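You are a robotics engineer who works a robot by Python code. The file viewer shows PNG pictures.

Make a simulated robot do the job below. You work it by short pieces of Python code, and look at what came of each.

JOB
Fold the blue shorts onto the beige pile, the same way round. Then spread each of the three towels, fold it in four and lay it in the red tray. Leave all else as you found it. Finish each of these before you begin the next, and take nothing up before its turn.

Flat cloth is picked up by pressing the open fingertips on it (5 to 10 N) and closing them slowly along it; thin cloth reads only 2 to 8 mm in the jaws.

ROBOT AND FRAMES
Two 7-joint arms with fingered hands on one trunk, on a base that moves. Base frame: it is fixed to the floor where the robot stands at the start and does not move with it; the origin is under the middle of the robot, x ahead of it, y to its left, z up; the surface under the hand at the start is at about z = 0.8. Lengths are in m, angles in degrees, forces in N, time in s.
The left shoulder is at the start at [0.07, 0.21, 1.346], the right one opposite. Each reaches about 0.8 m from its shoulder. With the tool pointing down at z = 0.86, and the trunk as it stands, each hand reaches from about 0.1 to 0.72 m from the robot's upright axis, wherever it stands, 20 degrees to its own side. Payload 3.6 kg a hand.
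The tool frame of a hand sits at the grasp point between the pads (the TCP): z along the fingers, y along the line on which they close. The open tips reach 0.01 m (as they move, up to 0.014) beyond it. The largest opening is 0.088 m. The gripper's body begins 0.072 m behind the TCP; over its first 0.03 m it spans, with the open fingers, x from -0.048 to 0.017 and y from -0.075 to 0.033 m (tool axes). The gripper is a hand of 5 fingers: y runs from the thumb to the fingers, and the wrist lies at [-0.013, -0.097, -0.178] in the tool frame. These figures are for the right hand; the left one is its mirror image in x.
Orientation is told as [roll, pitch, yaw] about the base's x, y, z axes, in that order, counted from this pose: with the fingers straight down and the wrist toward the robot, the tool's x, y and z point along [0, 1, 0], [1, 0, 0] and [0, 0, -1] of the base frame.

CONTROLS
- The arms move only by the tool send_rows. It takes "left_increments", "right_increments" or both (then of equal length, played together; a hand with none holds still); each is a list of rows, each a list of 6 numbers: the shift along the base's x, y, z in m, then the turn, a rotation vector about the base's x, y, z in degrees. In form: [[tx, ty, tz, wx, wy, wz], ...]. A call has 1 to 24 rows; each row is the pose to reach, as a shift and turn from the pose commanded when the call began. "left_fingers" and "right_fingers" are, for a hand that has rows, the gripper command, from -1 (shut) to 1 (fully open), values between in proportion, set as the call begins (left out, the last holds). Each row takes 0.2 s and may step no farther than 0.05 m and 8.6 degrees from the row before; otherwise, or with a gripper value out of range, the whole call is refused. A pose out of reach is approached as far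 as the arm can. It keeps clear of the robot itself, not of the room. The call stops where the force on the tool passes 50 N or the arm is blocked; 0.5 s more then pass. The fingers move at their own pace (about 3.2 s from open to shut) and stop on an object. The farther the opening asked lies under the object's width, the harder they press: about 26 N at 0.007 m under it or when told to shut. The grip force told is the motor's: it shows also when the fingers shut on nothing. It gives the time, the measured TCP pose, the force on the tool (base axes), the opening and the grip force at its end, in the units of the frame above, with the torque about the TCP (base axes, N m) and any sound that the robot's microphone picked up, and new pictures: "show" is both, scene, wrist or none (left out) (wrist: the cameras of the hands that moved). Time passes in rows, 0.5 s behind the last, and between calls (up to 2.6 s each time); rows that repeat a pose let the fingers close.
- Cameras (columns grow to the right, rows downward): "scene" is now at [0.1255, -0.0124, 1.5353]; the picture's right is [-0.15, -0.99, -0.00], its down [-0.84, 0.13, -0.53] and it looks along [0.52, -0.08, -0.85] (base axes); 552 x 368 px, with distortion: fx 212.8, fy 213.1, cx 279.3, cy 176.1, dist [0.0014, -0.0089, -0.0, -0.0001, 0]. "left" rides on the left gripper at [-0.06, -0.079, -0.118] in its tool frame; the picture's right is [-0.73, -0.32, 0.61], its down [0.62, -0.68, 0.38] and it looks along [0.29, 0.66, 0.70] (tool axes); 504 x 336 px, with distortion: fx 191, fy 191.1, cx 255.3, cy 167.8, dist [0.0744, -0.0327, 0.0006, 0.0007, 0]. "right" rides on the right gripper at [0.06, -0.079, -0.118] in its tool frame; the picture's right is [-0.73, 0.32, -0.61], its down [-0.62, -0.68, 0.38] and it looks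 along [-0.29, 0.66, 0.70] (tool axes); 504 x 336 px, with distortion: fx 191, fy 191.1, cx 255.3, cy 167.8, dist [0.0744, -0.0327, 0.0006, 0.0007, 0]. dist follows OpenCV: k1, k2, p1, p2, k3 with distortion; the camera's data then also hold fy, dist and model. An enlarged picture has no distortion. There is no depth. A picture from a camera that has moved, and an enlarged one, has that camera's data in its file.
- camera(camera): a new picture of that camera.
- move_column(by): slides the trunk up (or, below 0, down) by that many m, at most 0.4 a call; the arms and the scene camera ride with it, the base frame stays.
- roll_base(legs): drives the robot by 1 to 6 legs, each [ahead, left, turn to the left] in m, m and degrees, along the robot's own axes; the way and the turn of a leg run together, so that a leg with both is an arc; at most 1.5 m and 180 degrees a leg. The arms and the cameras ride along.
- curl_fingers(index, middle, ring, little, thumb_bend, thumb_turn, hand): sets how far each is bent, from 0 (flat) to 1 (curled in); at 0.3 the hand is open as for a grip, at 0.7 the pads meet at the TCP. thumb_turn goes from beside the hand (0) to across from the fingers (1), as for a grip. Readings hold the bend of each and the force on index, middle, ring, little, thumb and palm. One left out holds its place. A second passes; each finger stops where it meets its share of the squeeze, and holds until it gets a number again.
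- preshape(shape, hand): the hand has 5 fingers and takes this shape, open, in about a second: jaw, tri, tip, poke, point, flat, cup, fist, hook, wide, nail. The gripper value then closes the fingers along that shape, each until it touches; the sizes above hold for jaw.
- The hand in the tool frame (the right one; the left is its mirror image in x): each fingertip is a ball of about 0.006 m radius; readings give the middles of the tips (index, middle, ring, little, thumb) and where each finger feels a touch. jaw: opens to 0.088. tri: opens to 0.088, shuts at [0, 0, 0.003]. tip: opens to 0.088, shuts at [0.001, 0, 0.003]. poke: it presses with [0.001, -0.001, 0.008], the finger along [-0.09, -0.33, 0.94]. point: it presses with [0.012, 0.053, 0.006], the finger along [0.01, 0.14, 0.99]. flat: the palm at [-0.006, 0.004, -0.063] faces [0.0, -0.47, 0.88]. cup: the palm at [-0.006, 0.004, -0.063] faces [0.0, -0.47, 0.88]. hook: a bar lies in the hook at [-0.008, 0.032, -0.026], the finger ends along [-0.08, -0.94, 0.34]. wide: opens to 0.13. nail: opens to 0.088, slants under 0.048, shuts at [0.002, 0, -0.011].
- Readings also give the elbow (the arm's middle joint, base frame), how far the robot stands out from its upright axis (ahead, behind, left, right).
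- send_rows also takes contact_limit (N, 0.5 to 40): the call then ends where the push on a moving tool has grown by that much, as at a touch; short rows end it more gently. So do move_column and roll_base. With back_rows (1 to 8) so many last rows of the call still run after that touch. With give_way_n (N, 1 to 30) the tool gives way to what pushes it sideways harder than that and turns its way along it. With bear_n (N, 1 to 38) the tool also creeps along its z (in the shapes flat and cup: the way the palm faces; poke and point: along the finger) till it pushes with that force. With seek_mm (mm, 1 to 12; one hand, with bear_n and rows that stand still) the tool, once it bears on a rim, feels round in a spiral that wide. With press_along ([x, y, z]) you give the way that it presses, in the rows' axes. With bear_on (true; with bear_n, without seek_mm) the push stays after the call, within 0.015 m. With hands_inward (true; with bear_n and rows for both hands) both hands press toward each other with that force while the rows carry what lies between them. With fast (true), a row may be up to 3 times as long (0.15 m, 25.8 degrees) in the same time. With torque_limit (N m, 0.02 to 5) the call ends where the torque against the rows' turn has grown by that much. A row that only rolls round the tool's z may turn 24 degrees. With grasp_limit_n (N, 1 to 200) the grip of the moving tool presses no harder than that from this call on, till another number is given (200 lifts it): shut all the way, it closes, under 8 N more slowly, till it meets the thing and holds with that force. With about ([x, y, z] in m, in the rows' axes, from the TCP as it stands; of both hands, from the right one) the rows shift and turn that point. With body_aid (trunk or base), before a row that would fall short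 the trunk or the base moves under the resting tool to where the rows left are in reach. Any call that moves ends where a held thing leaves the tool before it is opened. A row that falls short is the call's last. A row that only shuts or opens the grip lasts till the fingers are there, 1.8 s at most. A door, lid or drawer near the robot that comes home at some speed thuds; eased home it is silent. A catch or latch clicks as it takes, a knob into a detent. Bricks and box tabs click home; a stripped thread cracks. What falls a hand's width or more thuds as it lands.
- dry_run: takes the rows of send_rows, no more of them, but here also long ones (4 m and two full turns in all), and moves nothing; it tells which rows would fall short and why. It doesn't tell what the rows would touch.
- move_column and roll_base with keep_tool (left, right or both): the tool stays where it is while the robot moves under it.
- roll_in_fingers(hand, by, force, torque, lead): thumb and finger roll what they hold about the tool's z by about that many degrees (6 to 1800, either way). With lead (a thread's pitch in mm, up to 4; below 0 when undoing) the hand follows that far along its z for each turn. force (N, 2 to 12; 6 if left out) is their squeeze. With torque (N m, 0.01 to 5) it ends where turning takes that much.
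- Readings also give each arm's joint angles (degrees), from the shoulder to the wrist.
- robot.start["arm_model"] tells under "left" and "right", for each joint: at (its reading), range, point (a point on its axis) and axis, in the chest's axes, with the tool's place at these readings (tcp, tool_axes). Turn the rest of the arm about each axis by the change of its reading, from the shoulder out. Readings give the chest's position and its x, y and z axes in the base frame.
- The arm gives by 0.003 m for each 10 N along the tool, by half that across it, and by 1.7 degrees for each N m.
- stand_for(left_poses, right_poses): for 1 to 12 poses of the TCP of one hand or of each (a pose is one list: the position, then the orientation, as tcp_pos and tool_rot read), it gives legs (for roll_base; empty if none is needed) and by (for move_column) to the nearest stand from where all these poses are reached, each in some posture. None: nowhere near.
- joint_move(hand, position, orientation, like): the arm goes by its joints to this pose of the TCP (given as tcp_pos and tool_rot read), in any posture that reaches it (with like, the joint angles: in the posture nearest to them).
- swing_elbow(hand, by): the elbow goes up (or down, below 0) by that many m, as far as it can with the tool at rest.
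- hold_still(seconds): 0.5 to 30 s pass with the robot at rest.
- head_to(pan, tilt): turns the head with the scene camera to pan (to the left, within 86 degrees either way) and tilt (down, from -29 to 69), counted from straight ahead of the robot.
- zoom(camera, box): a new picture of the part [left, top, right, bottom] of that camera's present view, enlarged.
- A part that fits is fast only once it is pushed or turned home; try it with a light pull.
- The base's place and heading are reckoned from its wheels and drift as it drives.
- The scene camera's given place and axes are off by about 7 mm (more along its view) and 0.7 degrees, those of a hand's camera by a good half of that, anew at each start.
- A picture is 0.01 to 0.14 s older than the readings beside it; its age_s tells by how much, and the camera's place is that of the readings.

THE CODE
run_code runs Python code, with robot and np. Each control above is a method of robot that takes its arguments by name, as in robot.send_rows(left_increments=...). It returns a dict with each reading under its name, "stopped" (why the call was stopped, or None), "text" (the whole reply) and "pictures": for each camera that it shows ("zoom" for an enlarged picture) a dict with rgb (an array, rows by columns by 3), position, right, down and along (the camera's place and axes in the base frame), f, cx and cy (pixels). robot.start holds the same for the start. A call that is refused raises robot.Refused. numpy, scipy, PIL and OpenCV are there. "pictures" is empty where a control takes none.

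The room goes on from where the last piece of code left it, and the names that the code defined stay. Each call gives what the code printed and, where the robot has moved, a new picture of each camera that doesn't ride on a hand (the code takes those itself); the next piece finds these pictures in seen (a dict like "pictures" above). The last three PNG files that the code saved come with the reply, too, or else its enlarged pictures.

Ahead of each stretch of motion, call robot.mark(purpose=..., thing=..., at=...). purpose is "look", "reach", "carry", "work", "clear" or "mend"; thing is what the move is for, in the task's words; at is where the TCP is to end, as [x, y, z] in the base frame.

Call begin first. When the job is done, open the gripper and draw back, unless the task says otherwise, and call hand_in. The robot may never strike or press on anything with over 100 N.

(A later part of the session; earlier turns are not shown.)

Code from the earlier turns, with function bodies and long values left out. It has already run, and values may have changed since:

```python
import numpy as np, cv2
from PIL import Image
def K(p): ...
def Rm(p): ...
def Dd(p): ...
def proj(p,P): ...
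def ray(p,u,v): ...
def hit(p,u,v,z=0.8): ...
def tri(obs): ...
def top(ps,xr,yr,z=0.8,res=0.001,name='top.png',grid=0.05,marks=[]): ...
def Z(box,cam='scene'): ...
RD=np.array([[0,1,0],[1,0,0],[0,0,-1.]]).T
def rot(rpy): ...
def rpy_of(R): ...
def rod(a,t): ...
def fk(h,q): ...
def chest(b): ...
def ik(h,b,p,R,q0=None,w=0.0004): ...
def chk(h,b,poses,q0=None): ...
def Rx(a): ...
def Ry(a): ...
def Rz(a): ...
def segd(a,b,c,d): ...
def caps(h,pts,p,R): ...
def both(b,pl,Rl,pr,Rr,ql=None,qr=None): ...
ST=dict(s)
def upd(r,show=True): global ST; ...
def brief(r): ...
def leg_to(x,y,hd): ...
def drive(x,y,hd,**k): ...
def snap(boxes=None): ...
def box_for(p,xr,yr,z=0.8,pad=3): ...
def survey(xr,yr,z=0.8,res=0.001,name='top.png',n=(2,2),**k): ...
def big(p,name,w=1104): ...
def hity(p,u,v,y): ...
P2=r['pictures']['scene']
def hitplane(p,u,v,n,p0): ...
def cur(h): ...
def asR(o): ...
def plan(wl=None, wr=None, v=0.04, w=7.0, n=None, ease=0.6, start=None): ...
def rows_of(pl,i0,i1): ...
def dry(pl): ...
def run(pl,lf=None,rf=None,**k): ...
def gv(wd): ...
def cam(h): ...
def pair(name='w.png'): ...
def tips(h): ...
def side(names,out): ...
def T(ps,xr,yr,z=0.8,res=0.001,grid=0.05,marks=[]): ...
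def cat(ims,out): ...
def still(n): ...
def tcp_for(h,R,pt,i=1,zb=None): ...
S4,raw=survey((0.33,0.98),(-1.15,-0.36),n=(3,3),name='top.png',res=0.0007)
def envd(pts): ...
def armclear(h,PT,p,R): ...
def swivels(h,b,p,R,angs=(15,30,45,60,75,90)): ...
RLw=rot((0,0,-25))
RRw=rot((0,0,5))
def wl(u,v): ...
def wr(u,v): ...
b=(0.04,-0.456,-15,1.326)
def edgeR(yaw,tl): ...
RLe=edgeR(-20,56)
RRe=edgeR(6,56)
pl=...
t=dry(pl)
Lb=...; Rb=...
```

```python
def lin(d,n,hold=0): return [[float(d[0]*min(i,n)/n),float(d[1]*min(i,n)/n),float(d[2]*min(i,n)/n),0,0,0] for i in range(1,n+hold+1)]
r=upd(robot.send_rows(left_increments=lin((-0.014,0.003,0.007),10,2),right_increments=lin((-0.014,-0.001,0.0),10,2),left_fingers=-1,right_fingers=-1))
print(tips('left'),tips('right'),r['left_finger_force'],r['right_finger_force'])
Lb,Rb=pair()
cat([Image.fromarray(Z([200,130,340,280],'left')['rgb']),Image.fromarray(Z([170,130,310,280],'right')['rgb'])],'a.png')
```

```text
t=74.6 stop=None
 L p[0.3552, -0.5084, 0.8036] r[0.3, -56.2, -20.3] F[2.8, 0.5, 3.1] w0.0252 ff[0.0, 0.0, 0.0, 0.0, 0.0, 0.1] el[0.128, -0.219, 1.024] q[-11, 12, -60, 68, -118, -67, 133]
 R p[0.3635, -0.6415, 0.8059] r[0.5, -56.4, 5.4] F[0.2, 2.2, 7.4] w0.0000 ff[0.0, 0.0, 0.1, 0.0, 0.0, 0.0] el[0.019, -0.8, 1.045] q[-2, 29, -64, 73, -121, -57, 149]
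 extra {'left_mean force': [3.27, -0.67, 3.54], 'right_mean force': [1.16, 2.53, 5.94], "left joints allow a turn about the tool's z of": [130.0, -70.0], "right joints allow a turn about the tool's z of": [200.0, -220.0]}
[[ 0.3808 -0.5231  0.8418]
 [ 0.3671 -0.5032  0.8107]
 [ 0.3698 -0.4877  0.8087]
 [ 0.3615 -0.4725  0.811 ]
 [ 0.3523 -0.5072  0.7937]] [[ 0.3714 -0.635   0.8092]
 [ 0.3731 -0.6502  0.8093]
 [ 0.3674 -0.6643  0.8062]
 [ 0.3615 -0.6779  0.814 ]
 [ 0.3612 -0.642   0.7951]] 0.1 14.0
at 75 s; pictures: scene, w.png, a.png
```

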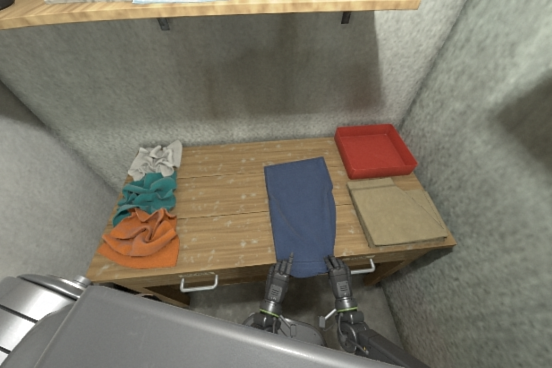

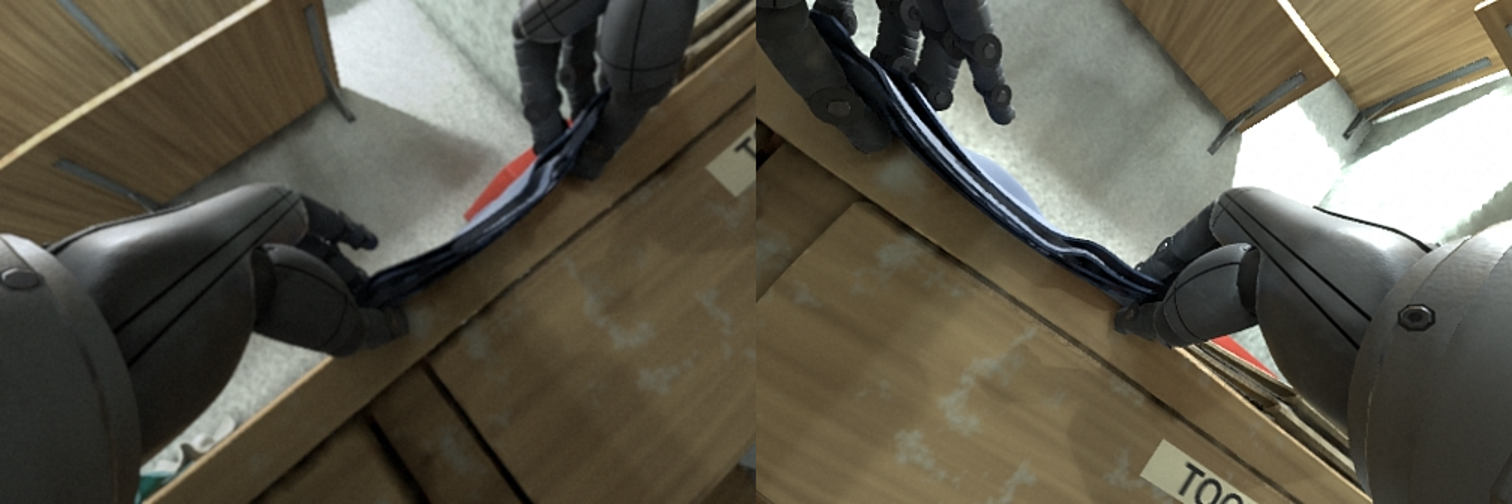

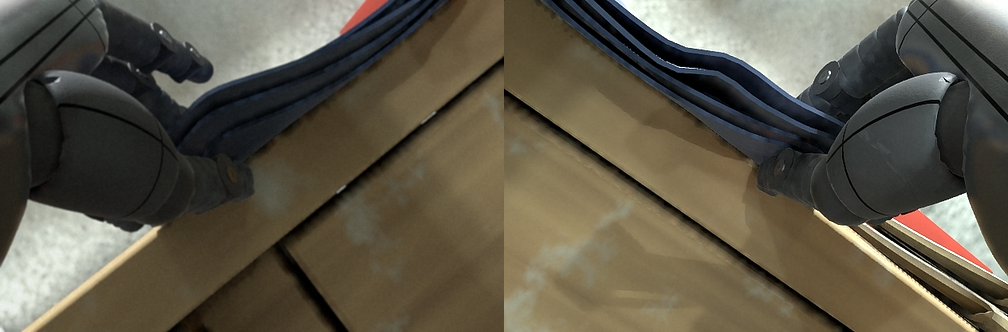

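```python
print(ST['left_bend'],ST['right_bend'],ST['left_fingertips'])
r=upd(robot.send_rows(left_increments=lin((-0.003,0,0.004),3,3),right_increments=lin((-0.003,0,0.004),3,3),left_fingers=-1,right_fingers=-1))
print(ST['left_bend'],ST['right_bend'],ST['left_fingertips'],ST['right_fingertips'],r['left_finger_force'],r['right_finger_force'])
Lb,Rb=pair()
```

```text
[0.32, 0.65, 0.67, 0.71, 0.68, 1.0] [0.63, 0.66, 0.71, 0.71, 0.7, 1.0] [[-0.0049, 0.0479, 0.0029], [0.009, 0.0111, 0.0039], [0.0245, 0.0079, 0.0027], [0.0359, 0.0025, -0.0093], [0.0001, -0.01, 0.0029]]
t=77.7 stop=None
 L p[0.353, -0.5083, 0.807] r[-0.1, -56.1, -20.0] F[2.6, -0.4, 0.1] w0.0120 ff[0.0, 0.0, 0.1, 0.0, 0.0, 0.1] el[0.126, -0.216, 1.024] q[-12, 13, -60, 70, -118, -67, 133]
 R p[0.3619, -0.6418, 0.8095] r[0.7, -56.5, 5.2] F[2.1, 2.5, 7.2] w0.0000 ff[0.0, 0.1, 0.1, 0.0, 0.1, 0.1] el[0.016, -0.802, 1.046] q[-3, 30, -64, 75, -121, -57, 148]
 extra {'left_mean force': [2.75, -0.29, 0.11], 'right_mean force': [2.39, 2.48, 7.16], "left joints allow a turn about the tool's z of": [130.0, -70.0], "right joints allow a turn about the tool's z of": [200.0, -220.0]}
[0.46, 0.62, 0.61, 0.58, 0.7, 1.0] [0.63, 0.67, 0.72, 0.72, 0.71, 1.0] [[-0.0053, 0.0302, 0.0054], [0.0087, 0.0128, 0.0052], [0.0228, 0.0172, -0.0003], [0.0369, 0.021, -0.01], [-0.0063, 0.0144, -0.0033]] [[0.0059, 0.0078, 0.0057], [-0.008, 0.0065, 0.0053], [-0.0228, -0.0009, 0.0014], [-0.0353, 0.0, -0.0103], [0.0017, -0.0044, 0.0022]] 25.5 25.9
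at 78 s; pictures: scene, w.png
```

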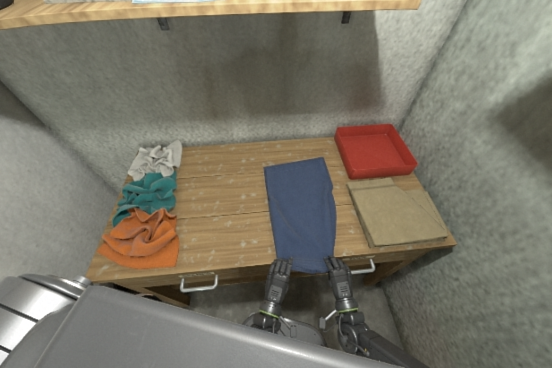

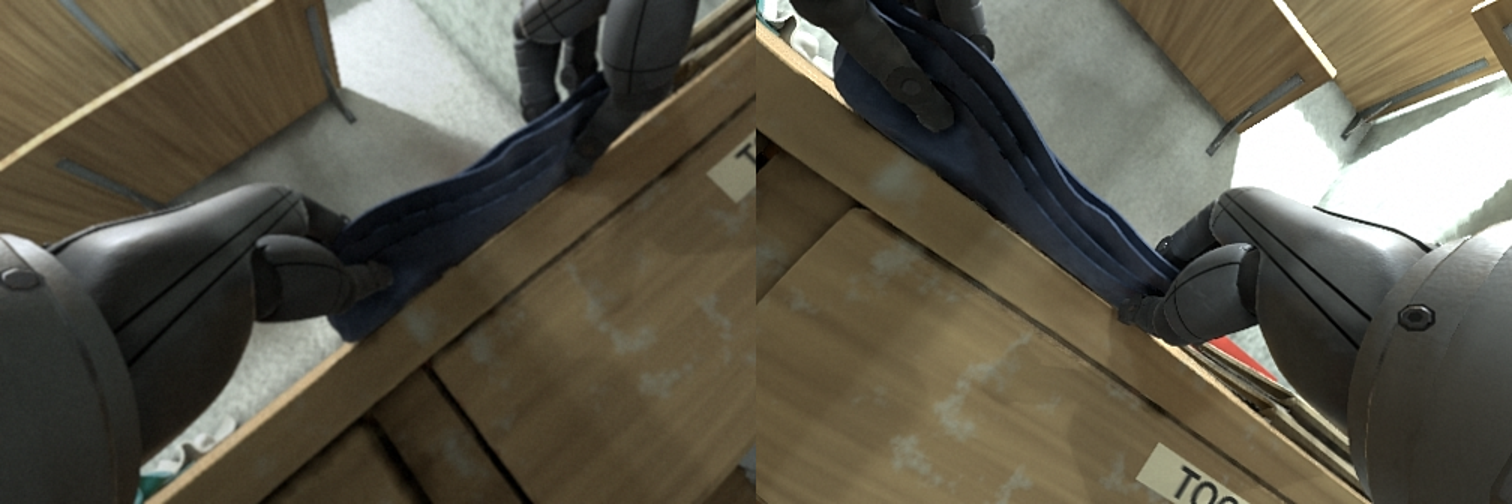

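```python
robot.mark(purpose='carry',thing='blue shorts',at=[0.45,-0.645,0.96])
pl=plan([((0.357,-0.508,0.83),edgeR(-20,55)),((0.44,-0.51,0.95),edgeR(-28,45))],[((0.366,-0.642,0.84),edgeR(6,55)),((0.45,-0.645,0.962),edgeR(2,45))],v=0.025)
t=dry(pl)
if 'every row' in t:
    r=run(pl);Lb,Rb=pair()
    print(ST['left_fingertips'],ST['right_fingertips'],r['left_finger_force'],r['right_finger_force'])
```

```text
dry N=9: every row is in reach
t=80.3 stop=None
 L p[0.4405, -0.5104, 0.9501] r[0.4, -45.1, -28.2] F[2.0, 0.0, -1.0] w0.0100 ff[0.0, 0.0, 0.0, 0.0, 0.0, 0.1] el[0.1379, -0.151, 1.043] q[-15, 25, -43, 116, -71, -36, 81]
 R p[0.4491, -0.6452, 0.9597] r[-0.2, -44.7, 2.3] F[-0.5, 2.1, 0.3] w0.0000 ff[0.0, 0.0, 0.1, 0.0, 0.1, 0.1] el[0.013, -0.824, 1.058] q[-4, 33, -45, 115, -59, -33, 82]
 extra {"left joints allow a turn about the tool's z of": [250.0, -60.0], "right joints allow a turn about the tool's z of": [80.0, -120.0]}
[[-0.0051, 0.0288, 0.0051], [0.0044, 0.01, 0.0045], [0.0232, 0.0144, -0.0011], [0.0364, 0.0205, -0.01], [-0.0094, 0.0163, -0.0039]] [[0.0054, 0.0067, 0.0051], [-0.008, 0.0065, 0.0053], [-0.0228, -0.0009, 0.0014], [-0.0353, 0.0, -0.0103], [0.0017, -0.0044, 0.0022]] 25.9 25.9
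at 80 s; pictures: scene, w.png
```

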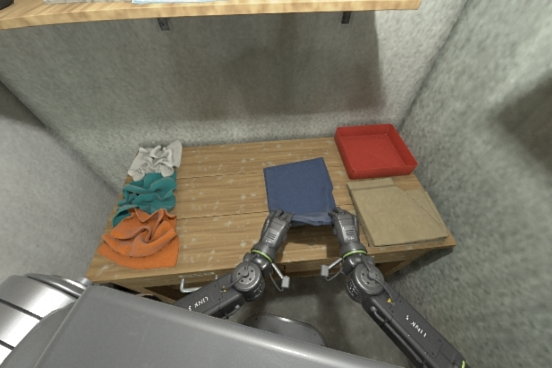

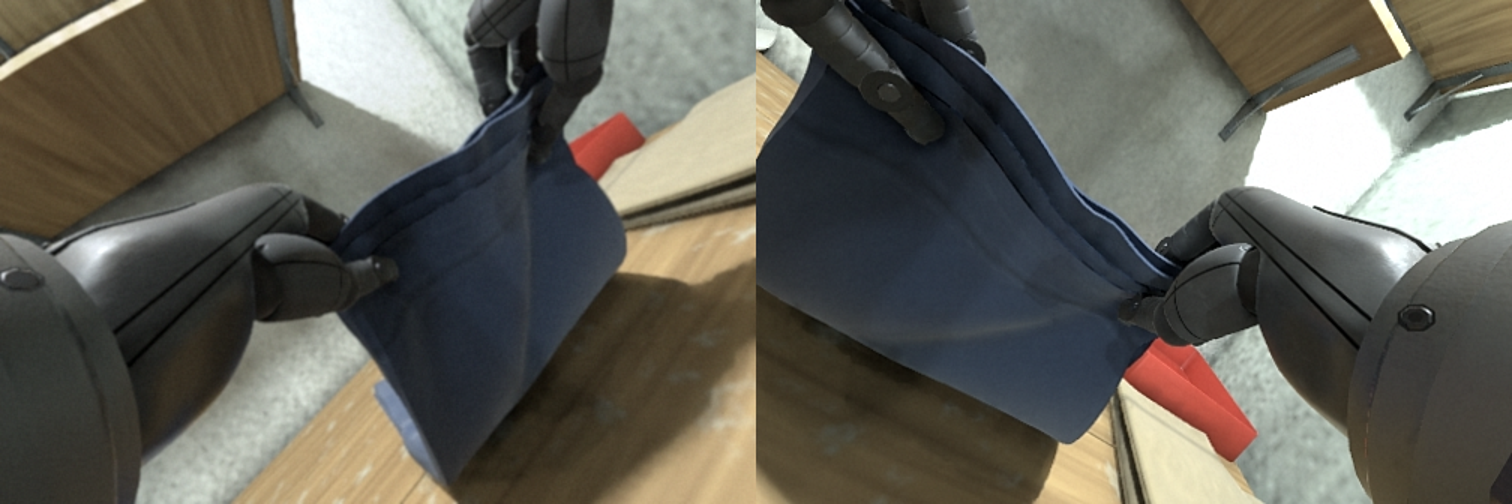

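```python
robot.mark(purpose='carry',thing='blue shorts',at=[0.56,-0.66,1.31])
RLt=edgeR(-35,55);RRt=edgeR(-3,55)
pl=plan([((0.52,-0.512,1.08),edgeR(-31,48)),((0.555,-0.525,1.25),RLt)],[((0.528,-0.648,1.085),edgeR(0,48)),((0.562,-0.661,1.255),RRt)],v=0.032)
t=dry(pl)
if 'every row' in t:
    r=run(pl)
    r=upd(robot.move_column(by=0.058));print(r['chest position'],r['trunk travel left (down, up)'])
    Lb,Rb=pair()
    print(ST['left_fingertips'],ST['right_fingertips'],r['left_finger_force'],r['right_finger_force'])
```

```text
dry N=12: every row is in reach
t=84.1 stop=None
 L p[0.5557, -0.525, 1.2489] r[-0.1, -55.0, -34.9] F[2.2, -0.8, -2.9] w0.0060 ff[0.0, 0.1, 0.0, 0.0, 0.0, 0.0] el[0.351, -0.157, 1.113] q[31, 35, -38, 137, -6, -58, 48]
 R p[0.5619, -0.6616, 1.2555] r[-0.2, -55.1, -2.9] F[-0.6, 3.1, -0.8] w0.0000 ff[0.1, 0.0, 0.0, 0.0, 0.0, 0.0] el[0.2, -0.853, 1.121] q[38, 29, -43, 129, -13, -64, 51]
 extra {"left joints allow a turn about the tool's z of": [300.0, -50.0], "right joints allow a turn about the tool's z of": [50.0, -310.0]}
t=85.6 stop=None
 L p[0.5558, -0.5252, 1.3066] r[-0.1, -54.9, -34.9] F[2.9, -0.4, -2.6] w0.0060 ff[0.0, 0.0, 0.0, 0.0, 0.1, 0.0] el[0.353, -0.156, 1.173] q[32, 35, -39, 137, -6, -58, 48]
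 R p[0.5624, -0.6617, 1.3125] r[-0.2, -55.0, -2.9] F[-0.3, 2.7, -0.2] w0.0000 ff[0.0, 0.0, 0.0, 0.1, 0.0, 0.0] el[0.2, -0.853, 1.179] q[38, 29, -43, 129, -13, -64, 51]
[0.0418, -0.457, 1.3838] [-0.92, 0.02]
[[-0.0052, 0.0303, 0.0046], [0.0065, -0.0018, 0.0017], [0.0227, 0.0128, 0.0], [0.0359, 0.0184, -0.0094], [-0.0113, 0.0195, -0.0059]] [[0.0054, 0.0067, 0.0051], [-0.008, 0.0065, 0.0053], [-0.0228, -0.0009, 0.0014], [-0.0353, 0.0, -0.0103], [0.0017, -0.0044, 0.0022]] 26.3 26.6
at 86 s; pictures: scene, w.png
```

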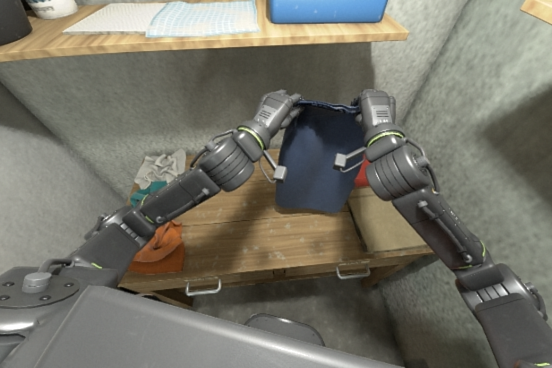

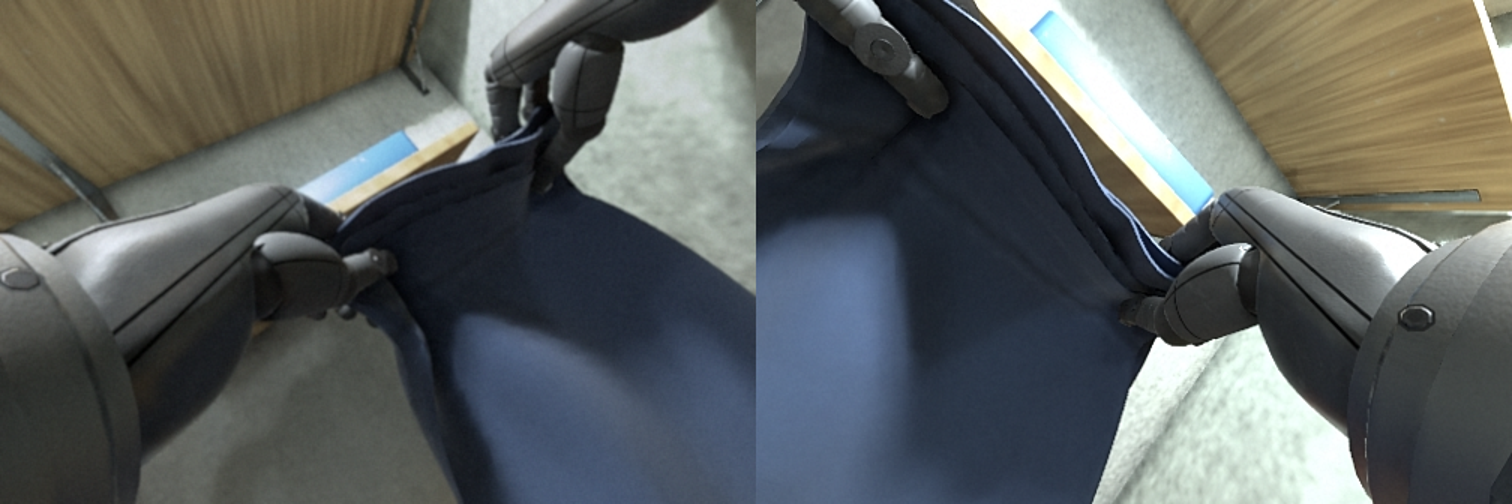

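```python
P5=snap();z5=Z([255,80,405,230]);big(z5,'a.png',900)
print('shelf corner',tri([(P5,407,39),(P2,91/2.5,194/2.5),(S4[0],419,8)]))
print('top right shelf corner',tri([(P5,520,11),(P2,250/2.5,25/2.5)]))
for u,v in((275,208),(310,214),(344,212)): print(hit(P5,u,v,0.845))
# low shelf under the table
big(Z([170,270,420,340]),'b.png',1250)
```

```text
shelf corner [ 0.6731 -0.7783  1.3985]
top right shelf corner [ 0.5075 -0.825   1.4971]
[ 0.5864 -0.4789  0.845 ]
[ 0.5532 -0.6125  0.845 ]
[ 0.5548 -0.7454  0.845 ]
at 88 s; pictures: a.png, b.png
```

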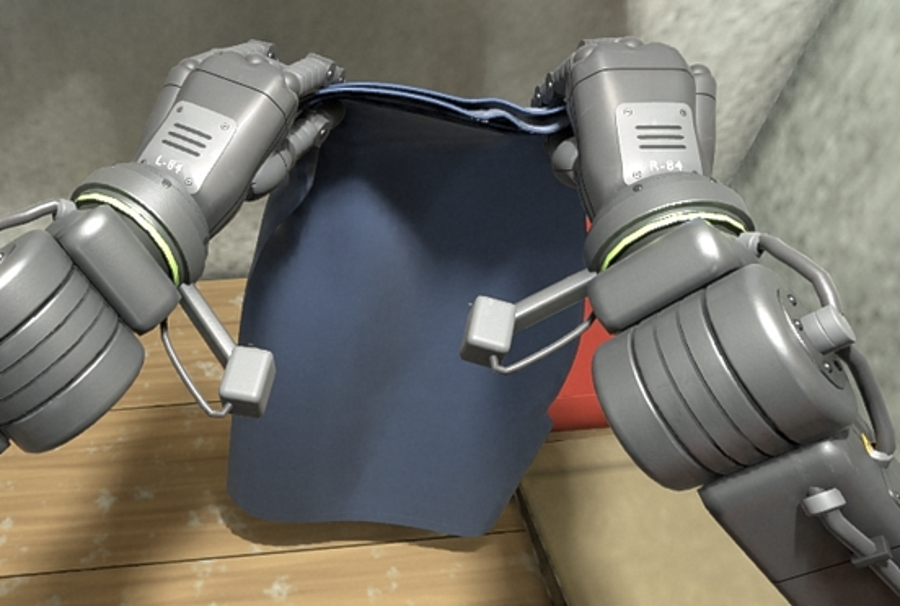

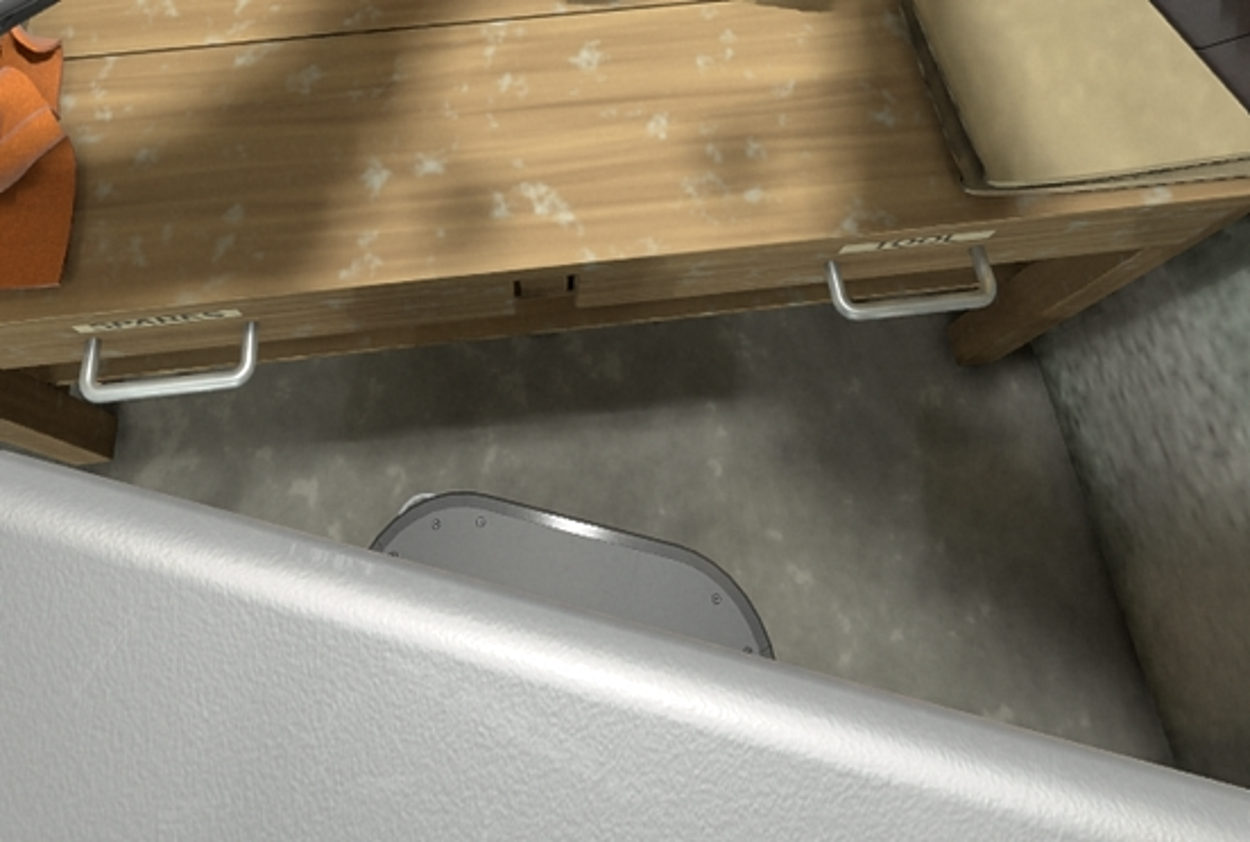

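```python
offL=np.array([-0.008,0.024,0.0]);offR=np.array([0.0,0.001,0.003])
def pinch(h):
    p,R=cur(h);return p+R@(offL if h=='left' else offR)
print(pinch('left'),pinch('right'),np.linalg.norm(pinch('left')-pinch('right')))
def WL(p,R): return (np.array(p)-R@offL,R)
def WR(p,R): return (np.array(p)-R@offR,R)
RLt=edgeR(-45,52);RRt=edgeR(-10,52)
robot.mark(purpose='carry',thing='blue shorts',at=[0.635,-0.935,1.312])
pl=plan([WL((0.545,-0.744,1.314),RLt)],[WR((0.551,-0.866,1.314),RRt)],v=0.022)
t=dry(pl)
b=(0.04,-0.456,-15,1.384)
both(b,*WL((0.545,-0.744,1.314),RLt),*WR((0.551,-0.866,1.314),RRt),ST['left_joint angles'],ST['right_joint angles'])
swivels('right',b,*WR((0.551,-0.866,1.314),RRt),(30,45,60,80))
```

```text
[ 0.5625 -0.5397  1.3262] [ 0.5654 -0.6619  1.3116] 0.12312185079213156
dry N=11: every row is in reach
L 0.000 0.0 [ 44   5 -54 109 -11 -55  44] [ 0.38 -0.33  1.18] | R 0.000 0.0 [ 31  58 -26 123   6 -44  58] [ 0.1  -0.95  1.25] clear 0.066
r d0.34  | 30: j6 45 [ 0.13 -0.87  1.15] 0.07 shtop2 | 45: j6 41 [ 0.11 -0.91  1.19] 0.07 shtop2 | 60: j6 38 [ 0.1  -0.95  1.24] 0.07 shtop2 | 80: j6 38 [ 0.09 -0.98  1.32] 0.06 shtop0
at 88 s; pictures: scene
```

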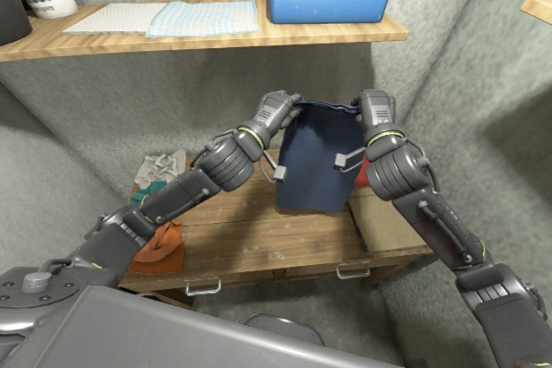

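```python
r=run(pl)
P5b=snap();z5b=Z([320,150,460,250])
r=drive(0.12,-0.53,-14.5)
print(pinch('left'),pinch('right'),ST['left_fingertips'])
P6=snap();z6=Z([310,130,470,260]);big(z6,'a.png',1000);big(z5b,'b.png',900)
Lb,Rb=pair()
```

```text
t=91.5 stop=None
 L p[0.5393, -0.7274, 1.2959] r[0.1, -52.1, -45.0] F[3.0, -1.6, -2.8] w0.0056 ff[0.1, 0.1, 0.0, 0.0, 0.0, 0.0] el[0.383, -0.325, 1.178] q[45, 5, -54, 110, -12, -56, 45]
 R p[0.5473, -0.8662, 1.3154] r[0.2, -52.2, -10.0] F[-0.5, 3.4, 0.0] w0.0000 ff[0.0, 0.1, 0.0, 0.1, 0.0, 0.0] el[0.094, -0.949, 1.245] q[30, 57, -24, 123, 7, -44, 56]
 extra {"left joints allow a turn about the tool's z of": [70.0, -30.0], "right joints allow a turn about the tool's z of": [70.0, -40.0]}
t=93.7 stop=None
 L p[0.6209, -0.7966, 1.2965] r[0.1, -52.2, -44.5] F[2.5, -1.6, -3.0] w0.0056 ff[0.0, 0.1, 0.0, 0.1, 0.0, 0.1] el[0.463, -0.397, 1.178] q[45, 5, -54, 110, -12, -55, 45]
 R p[0.6299, -0.9353, 1.3163] r[-0.1, -51.9, -9.3] F[-0.4, 2.2, -0.1] w0.0000 ff[0.0, 0.0, 0.1, 0.1, 0.1, 0.0] el[0.179, -1.024, 1.247] q[30, 58, -24, 123, 8, -45, 55]
 base [0.118, -0.5323, -14.6] [0.62, 0.27, 0.29, 0.54] [0.1211, -0.532, 1.3837]
[ 0.6258 -0.8126  1.3155] [ 0.6328 -0.9358  1.3152] [[-0.0047, 0.0295, 0.0034], [0.0065, -0.0022, -0.0004], [0.0232, 0.0132, 0.0008], [0.0359, 0.0184, -0.0094], [-0.0113, 0.0195, -0.0059]]
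at 94 s; pictures: scene, a.png, b.png, w.png
```

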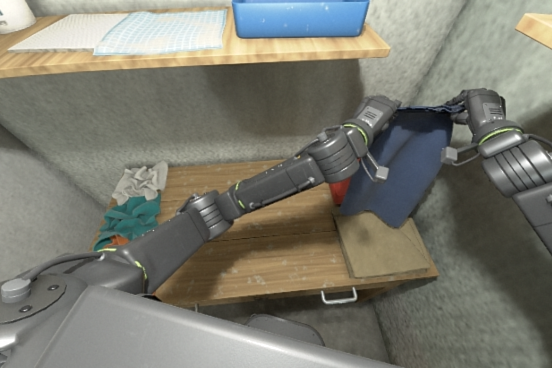

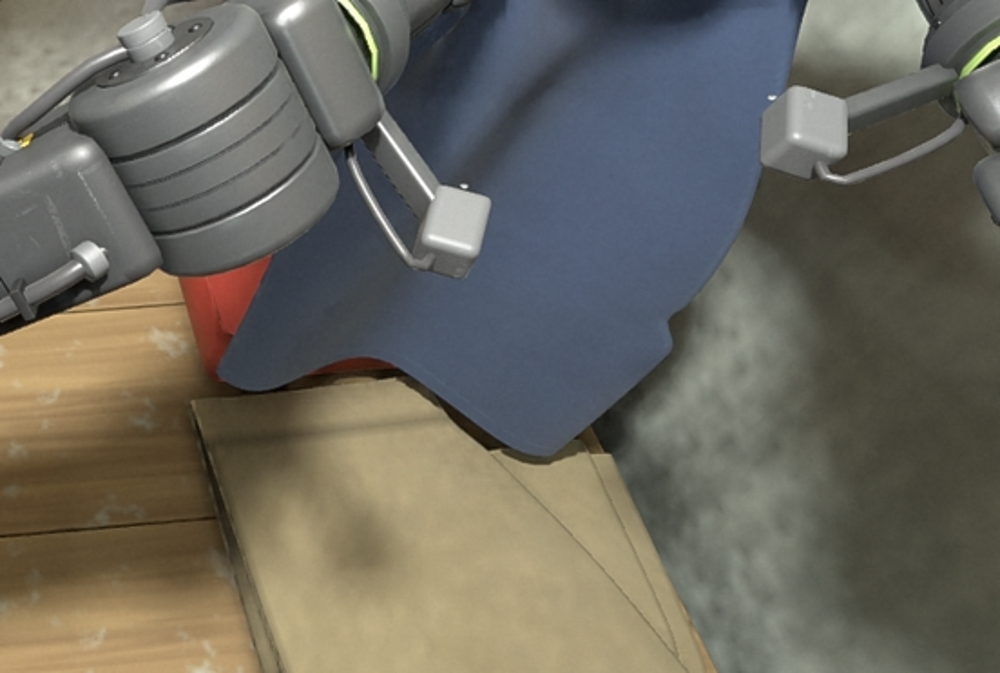

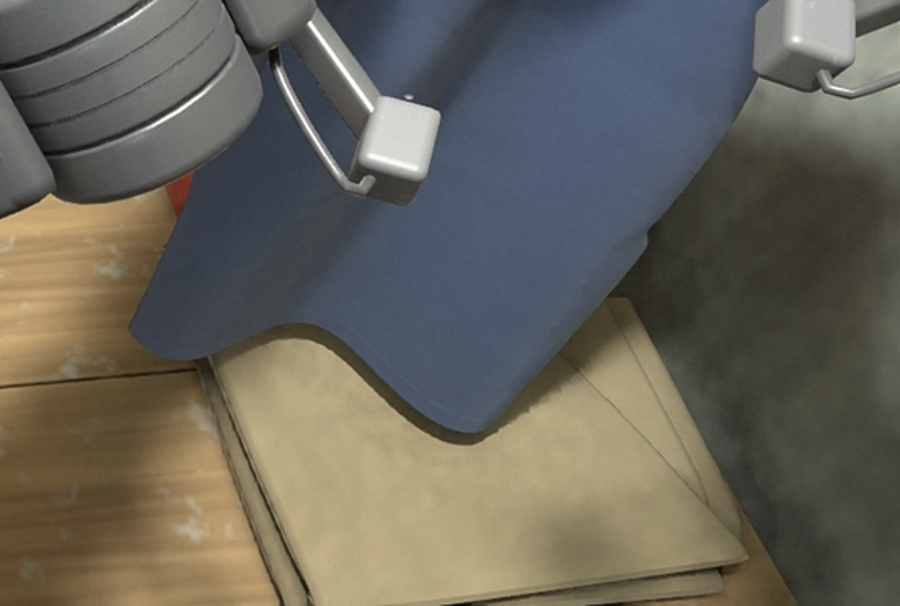

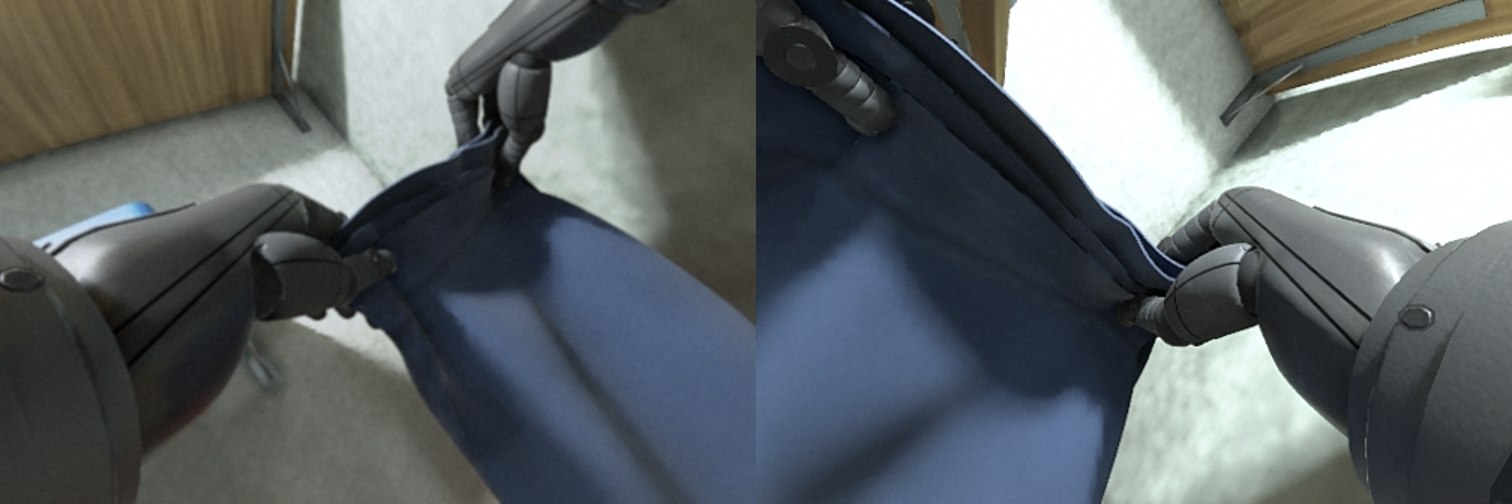

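```python
k5=z5b['rgb'].shape[1]/900;k6=z6['rgb'].shape[1]/1000
sh=np.array([0.6328-0.551,-0.9358+0.866,0])
for a,c in(((475,432),(540,457)),((130,328),(218,372)),((300,322),(365,358))):
    for zz in(0.83,0.85): print(zz,hit(z5b,a[0]*k5,a[1]*k5,zz)+sh,hit(z6,c[0]*k6,c[1]*k6,zz))
for uv in((192,402),(400,378),(590,453),(612,455)): print(hit(z6,uv[0]*k6,uv[1]*k6,0.818))
b=(0.118,-0.532,-14.6,1.384)
WLs=[WL((0.635,-0.818,1.30),edgeR(-45,50)),WL((0.545,-0.826,1.19),edgeR(-50,28)),WL((0.438,-0.834,1.07),edgeR(-55,5))]
WRs=[WR((0.642,-0.941,1.291),edgeR(-10,50)),WR((0.553,-0.949,1.186),edgeR(-13,28)),WR((0.447,-0.957,1.068),edgeR(-17,2))]
ql,qr=ST['left_joint angles'],ST['right_joint angles']
for a,c in zip(WLs,WRs):
    ql,qr=both(b,*a,*c,ql,qr);swivels('right',b,*c,(30,45,60,80))
dry(plan(WLs,WRs,v=0.025))
```

```text
0.83 [ 0.5935 -1.0057  0.83  ] [ 0.6077 -1.0258  0.83  ]
0.85 [ 0.5844 -0.9935  0.85  ] [ 0.5982 -1.0131  0.85  ]
0.83 [ 0.6802 -0.8041  0.83  ] [ 0.6919 -0.8     0.83  ]
0.85 [ 0.6688 -0.7972  0.85  ] [ 0.6802 -0.7934  0.85  ]
0.83 [ 0.6787 -0.9192  0.83  ] [ 0.6994 -0.92    0.83  ]
0.85 [ 0.6673 -0.9093  0.85  ] [ 0.6875 -0.9101  0.85  ]
[ 0.6727 -0.7778  0.818 ]
[ 0.6868 -0.9485  0.818 ]
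[ 0.615  -1.0729  0.818 ]
[ 0.6126 -1.0889  0.818 ]
L 0.000 0.0 [ 45   6 -54 107  -9 -54  45] [ 0.47 -0.4   1.18] | R 0.000 0.0 [ 30  55 -26 120   6 -44  55] [ 0.18 -1.02  1.24] clear 0.067
r d0.35  | 30: j6 43 [ 0.21 -0.94  1.15] 0.07 shtop0 | 45: j6 40 [ 0.2  -0.98  1.19] 0.07 shtop0 | 60: j6 38 [ 0.18 -1.02  1.24] 0.06 shtop0 | 80: j6 37 [ 0.18 -1.05  1.31] 0.03 wallR0
L 0.000 0.0 [ 41   4 -62 111   1 -71  41] [ 0.44 -0.41  1.16] | R 0.000 0.0 [ 17  71 -27 129  18 -52  61] [ 0.12 -1.05  1.29] clear 0.056
r d0.31  | 30: j6 62 [ 0.15 -0.92  1.12] 0.07 shtop0 | 45: j6 57 [ 0.13 -0.97  1.16] 0.07 shtop0 | 60: j6 51 [ 0.12 -1.01  1.21] 0.06 shtop0 | 80: j6 45 [ 0.12 -1.05  1.3 ] 0.04 wallR0
L 0.000 0.0 [ 50   0 -84 104  17 -79  56] [ 0.46 -0.43  1.19] | R 0.000 0.0 [  8  82 -34 129  31 -52  64] [ 0.09 -1.06  1.33] clear 0.038
r d0.31  | 30: j6 78 [ 0.09 -0.89  1.11] 0.07 shtop0 | 45: j6 72 [ 0.07 -0.94  1.15] 0.04 sh120 | 60: j6 65 [ 0.06 -0.99  1.19] 0.03 sh120 | 80: j6 55 [ 0.07 -1.03  1.27] 0.05 sh120
dry N=15: every row is in reach
at 97 s; pictures: scene
```

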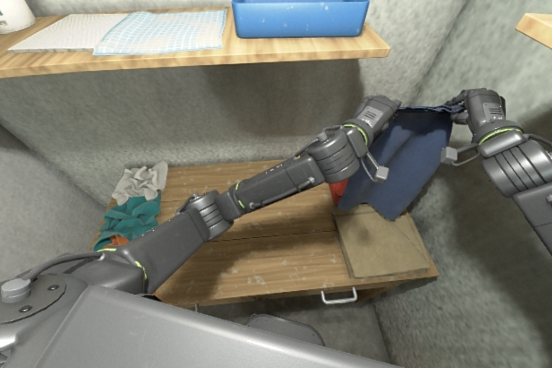

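```python
robot.mark(purpose='carry',thing='blue shorts',at=ST['right_tcp_pos'])
r=upd(robot.swing_elbow(hand='right',by=-0.09))
z6=Z([310,130,470,260]);big(z6,'a.png',1000)
Lb,Rb=pair()
```

```text
t=98.5 stop=None
 L p[0.6222, -0.7981, 1.2957] r[0.1, -52.1, -44.5] F[2.6, -0.9, -2.6] w0.0056 ff[0.0, 0.0, 0.1, 0.0, 0.1, 0.1] el[0.463, -0.397, 1.178] q[45, 5, -54, 110, -12, -55, 45]
 R p[0.6311, -0.9371, 1.3151] r[0.0, -51.8, -9.3] F[0.0, 2.5, 0.2] w0.0000 ff[0.1, 0.0, 0.0, 0.0, 0.1, 0.1] el[0.213, -0.942, 1.155] q[22, 33, -2, 123, 19, -51, 20]
at 99 s; pictures: scene, a.png, w.png
```

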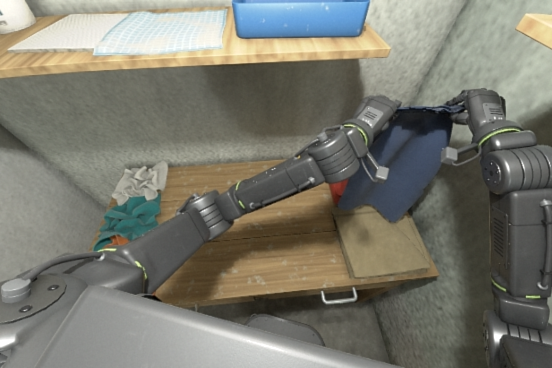

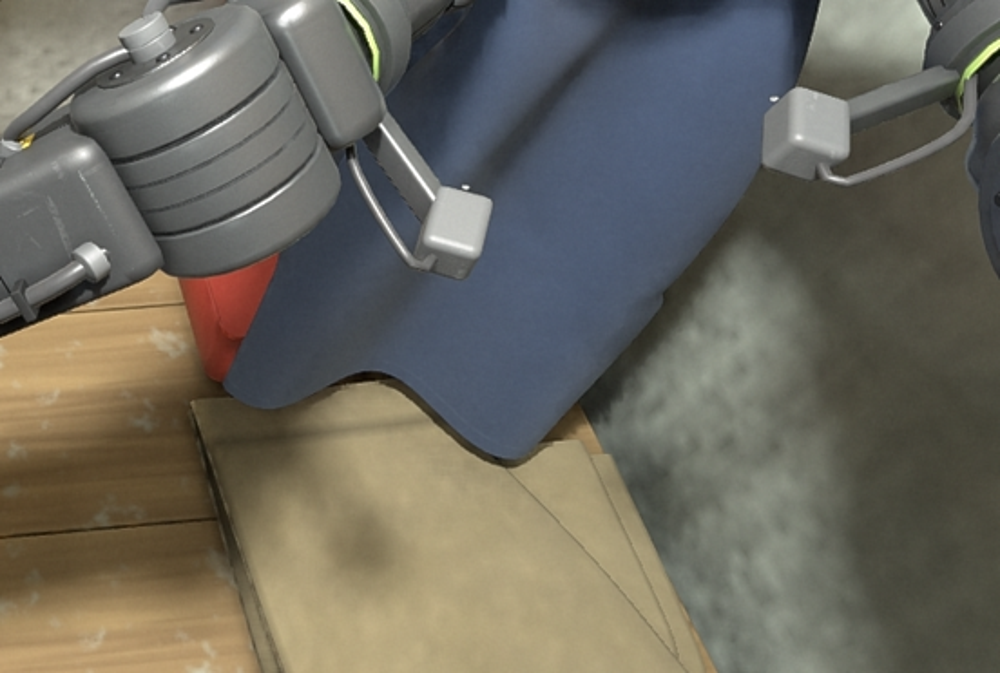

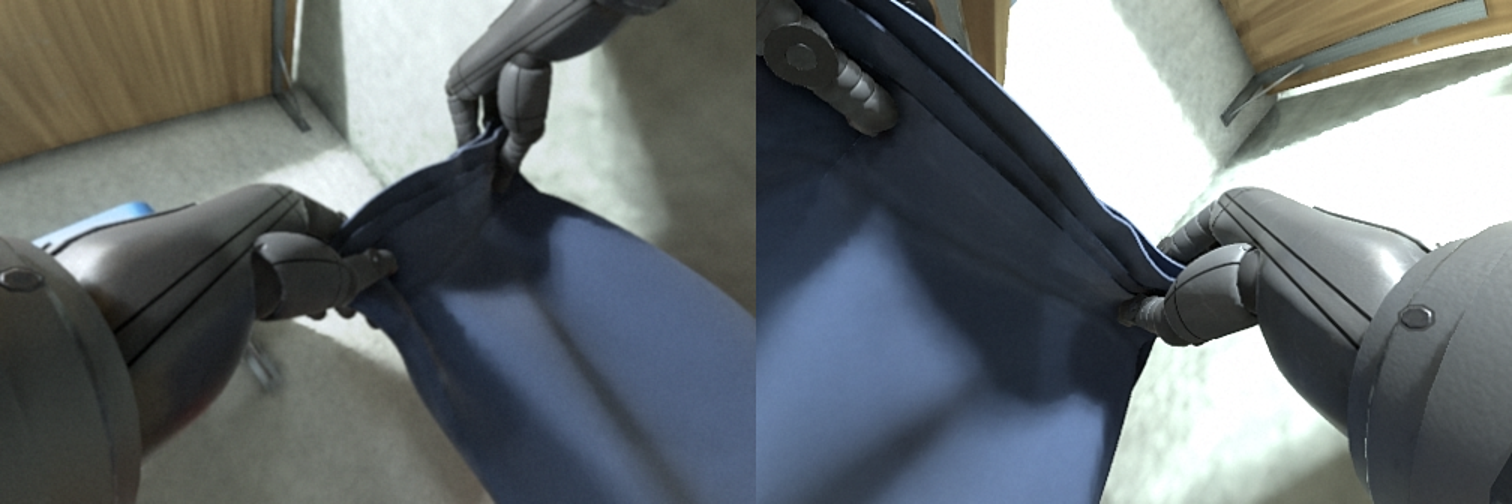

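```python
robot.mark(purpose='carry',thing='blue shorts',at=[0.632,-0.95,1.30])
pl=plan([WL((0.628,-0.829,1.314),edgeR(-42,52))],[WR((0.634,-0.952,1.299),edgeR(-8,52))],n=5)
t=dry(pl)
if 'every row' in t:
    r=run(pl)
    z6=Z([310,130,470,260]);big(z6,'a.png',1000)
```

```text
dry N=5: every row is in reach
t=101.0 stop=None
 L p[0.6223, -0.8129, 1.2951] r[0.2, -51.9, -42.4] F[2.5, -0.6, -2.8] w0.0056 ff[0.0, 0.0, 0.0, 0.0, 0.1, 0.0] el[0.458, -0.417, 1.178] q[45, 2, -55, 106, -15, -57, 46]
 R p[0.6314, -0.9496, 1.3001] r[0.2, -52.2, -8.5] F[-0.6, 1.9, 0.4] w0.0000 ff[0.0, 0.1, 0.0, 0.0, 0.0, 0.0] el[0.198, -0.947, 1.154] q[19, 34, -1, 120, 21, -46, 18]
 extra {"left joints allow a turn about the tool's z of": [70.0, -30.0], "right joints allow a turn about the tool's z of": [70.0, -40.0]}
at 101 s; pictures: scene, a.png
```

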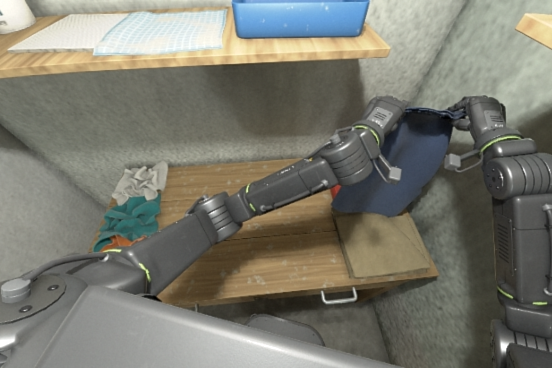

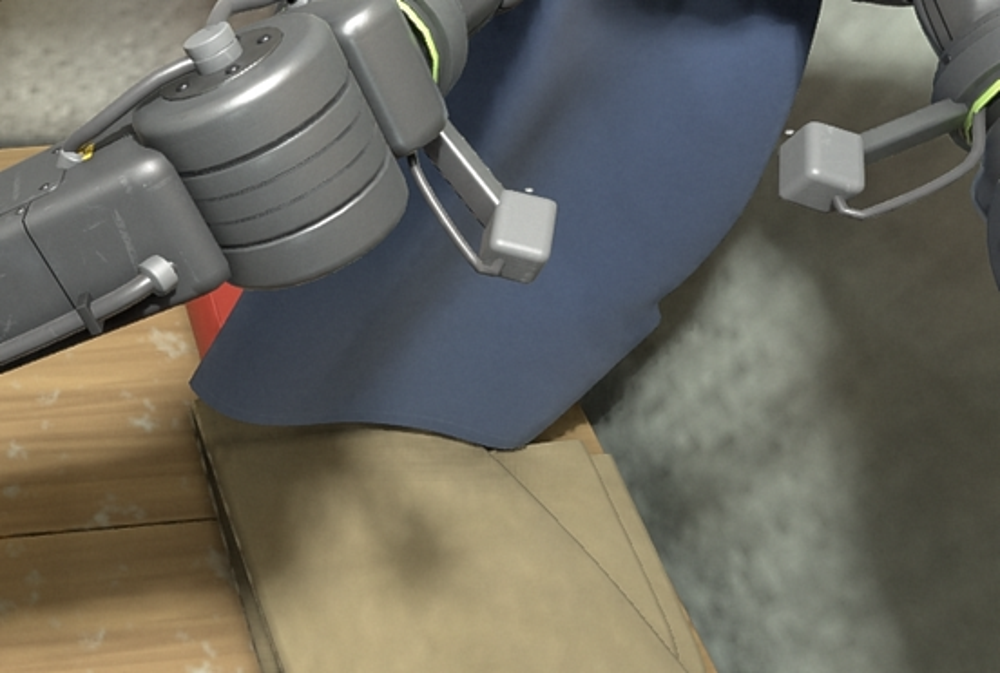

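```python
robot.mark(purpose='carry',thing='blue shorts',at=[0.50,-0.963,1.16])
WLs=[WL((0.585,-0.842,1.272),edgeR(-44,44)),WL((0.492,-0.842,1.162),edgeR(-50,22))]
WRs=[WR((0.594,-0.964,1.26),edgeR(-10,44)),WR((0.503,-0.964,1.156),edgeR(-14,20))]
pl=plan(WLs,WRs,v=0.022)
t=dry(pl)
if 'every row' in t:
    r=run(pl)
    z6=Z([310,150,490,300]);big(z6,'a.png',1000);Lb,Rb=pair()
```

```text
dry N=11: every row is in reach
t=103.9 stop=None
 L p[0.4834, -0.8194, 1.1534] r[0.1, -22.2, -49.9] F[1.0, -0.6, -1.8] w0.0052 ff[0.0, 0.0, 0.1, 0.0, 0.1, 0.0] el[0.425, -0.429, 1.153] q[39, -2, -68, 110, -2, -79, 44]
 R p[0.501, -0.9628, 1.1585] r[-0.1, -20.0, -13.8] F[-0.3, 0.7, 0.4] w0.0000 ff[0.1, 0.0, 0.0, 0.0, 0.1, 0.0] el[0.087, -0.963, 1.165] q[-5, 44, 10, 132, 31, -67, 23]
 extra {"left joints allow a turn about the tool's z of": [170.0, 0.0], "right joints allow a turn about the tool's z of": [20.0, -110.0]}
at 104 s; pictures: scene, a.png, w.png
```

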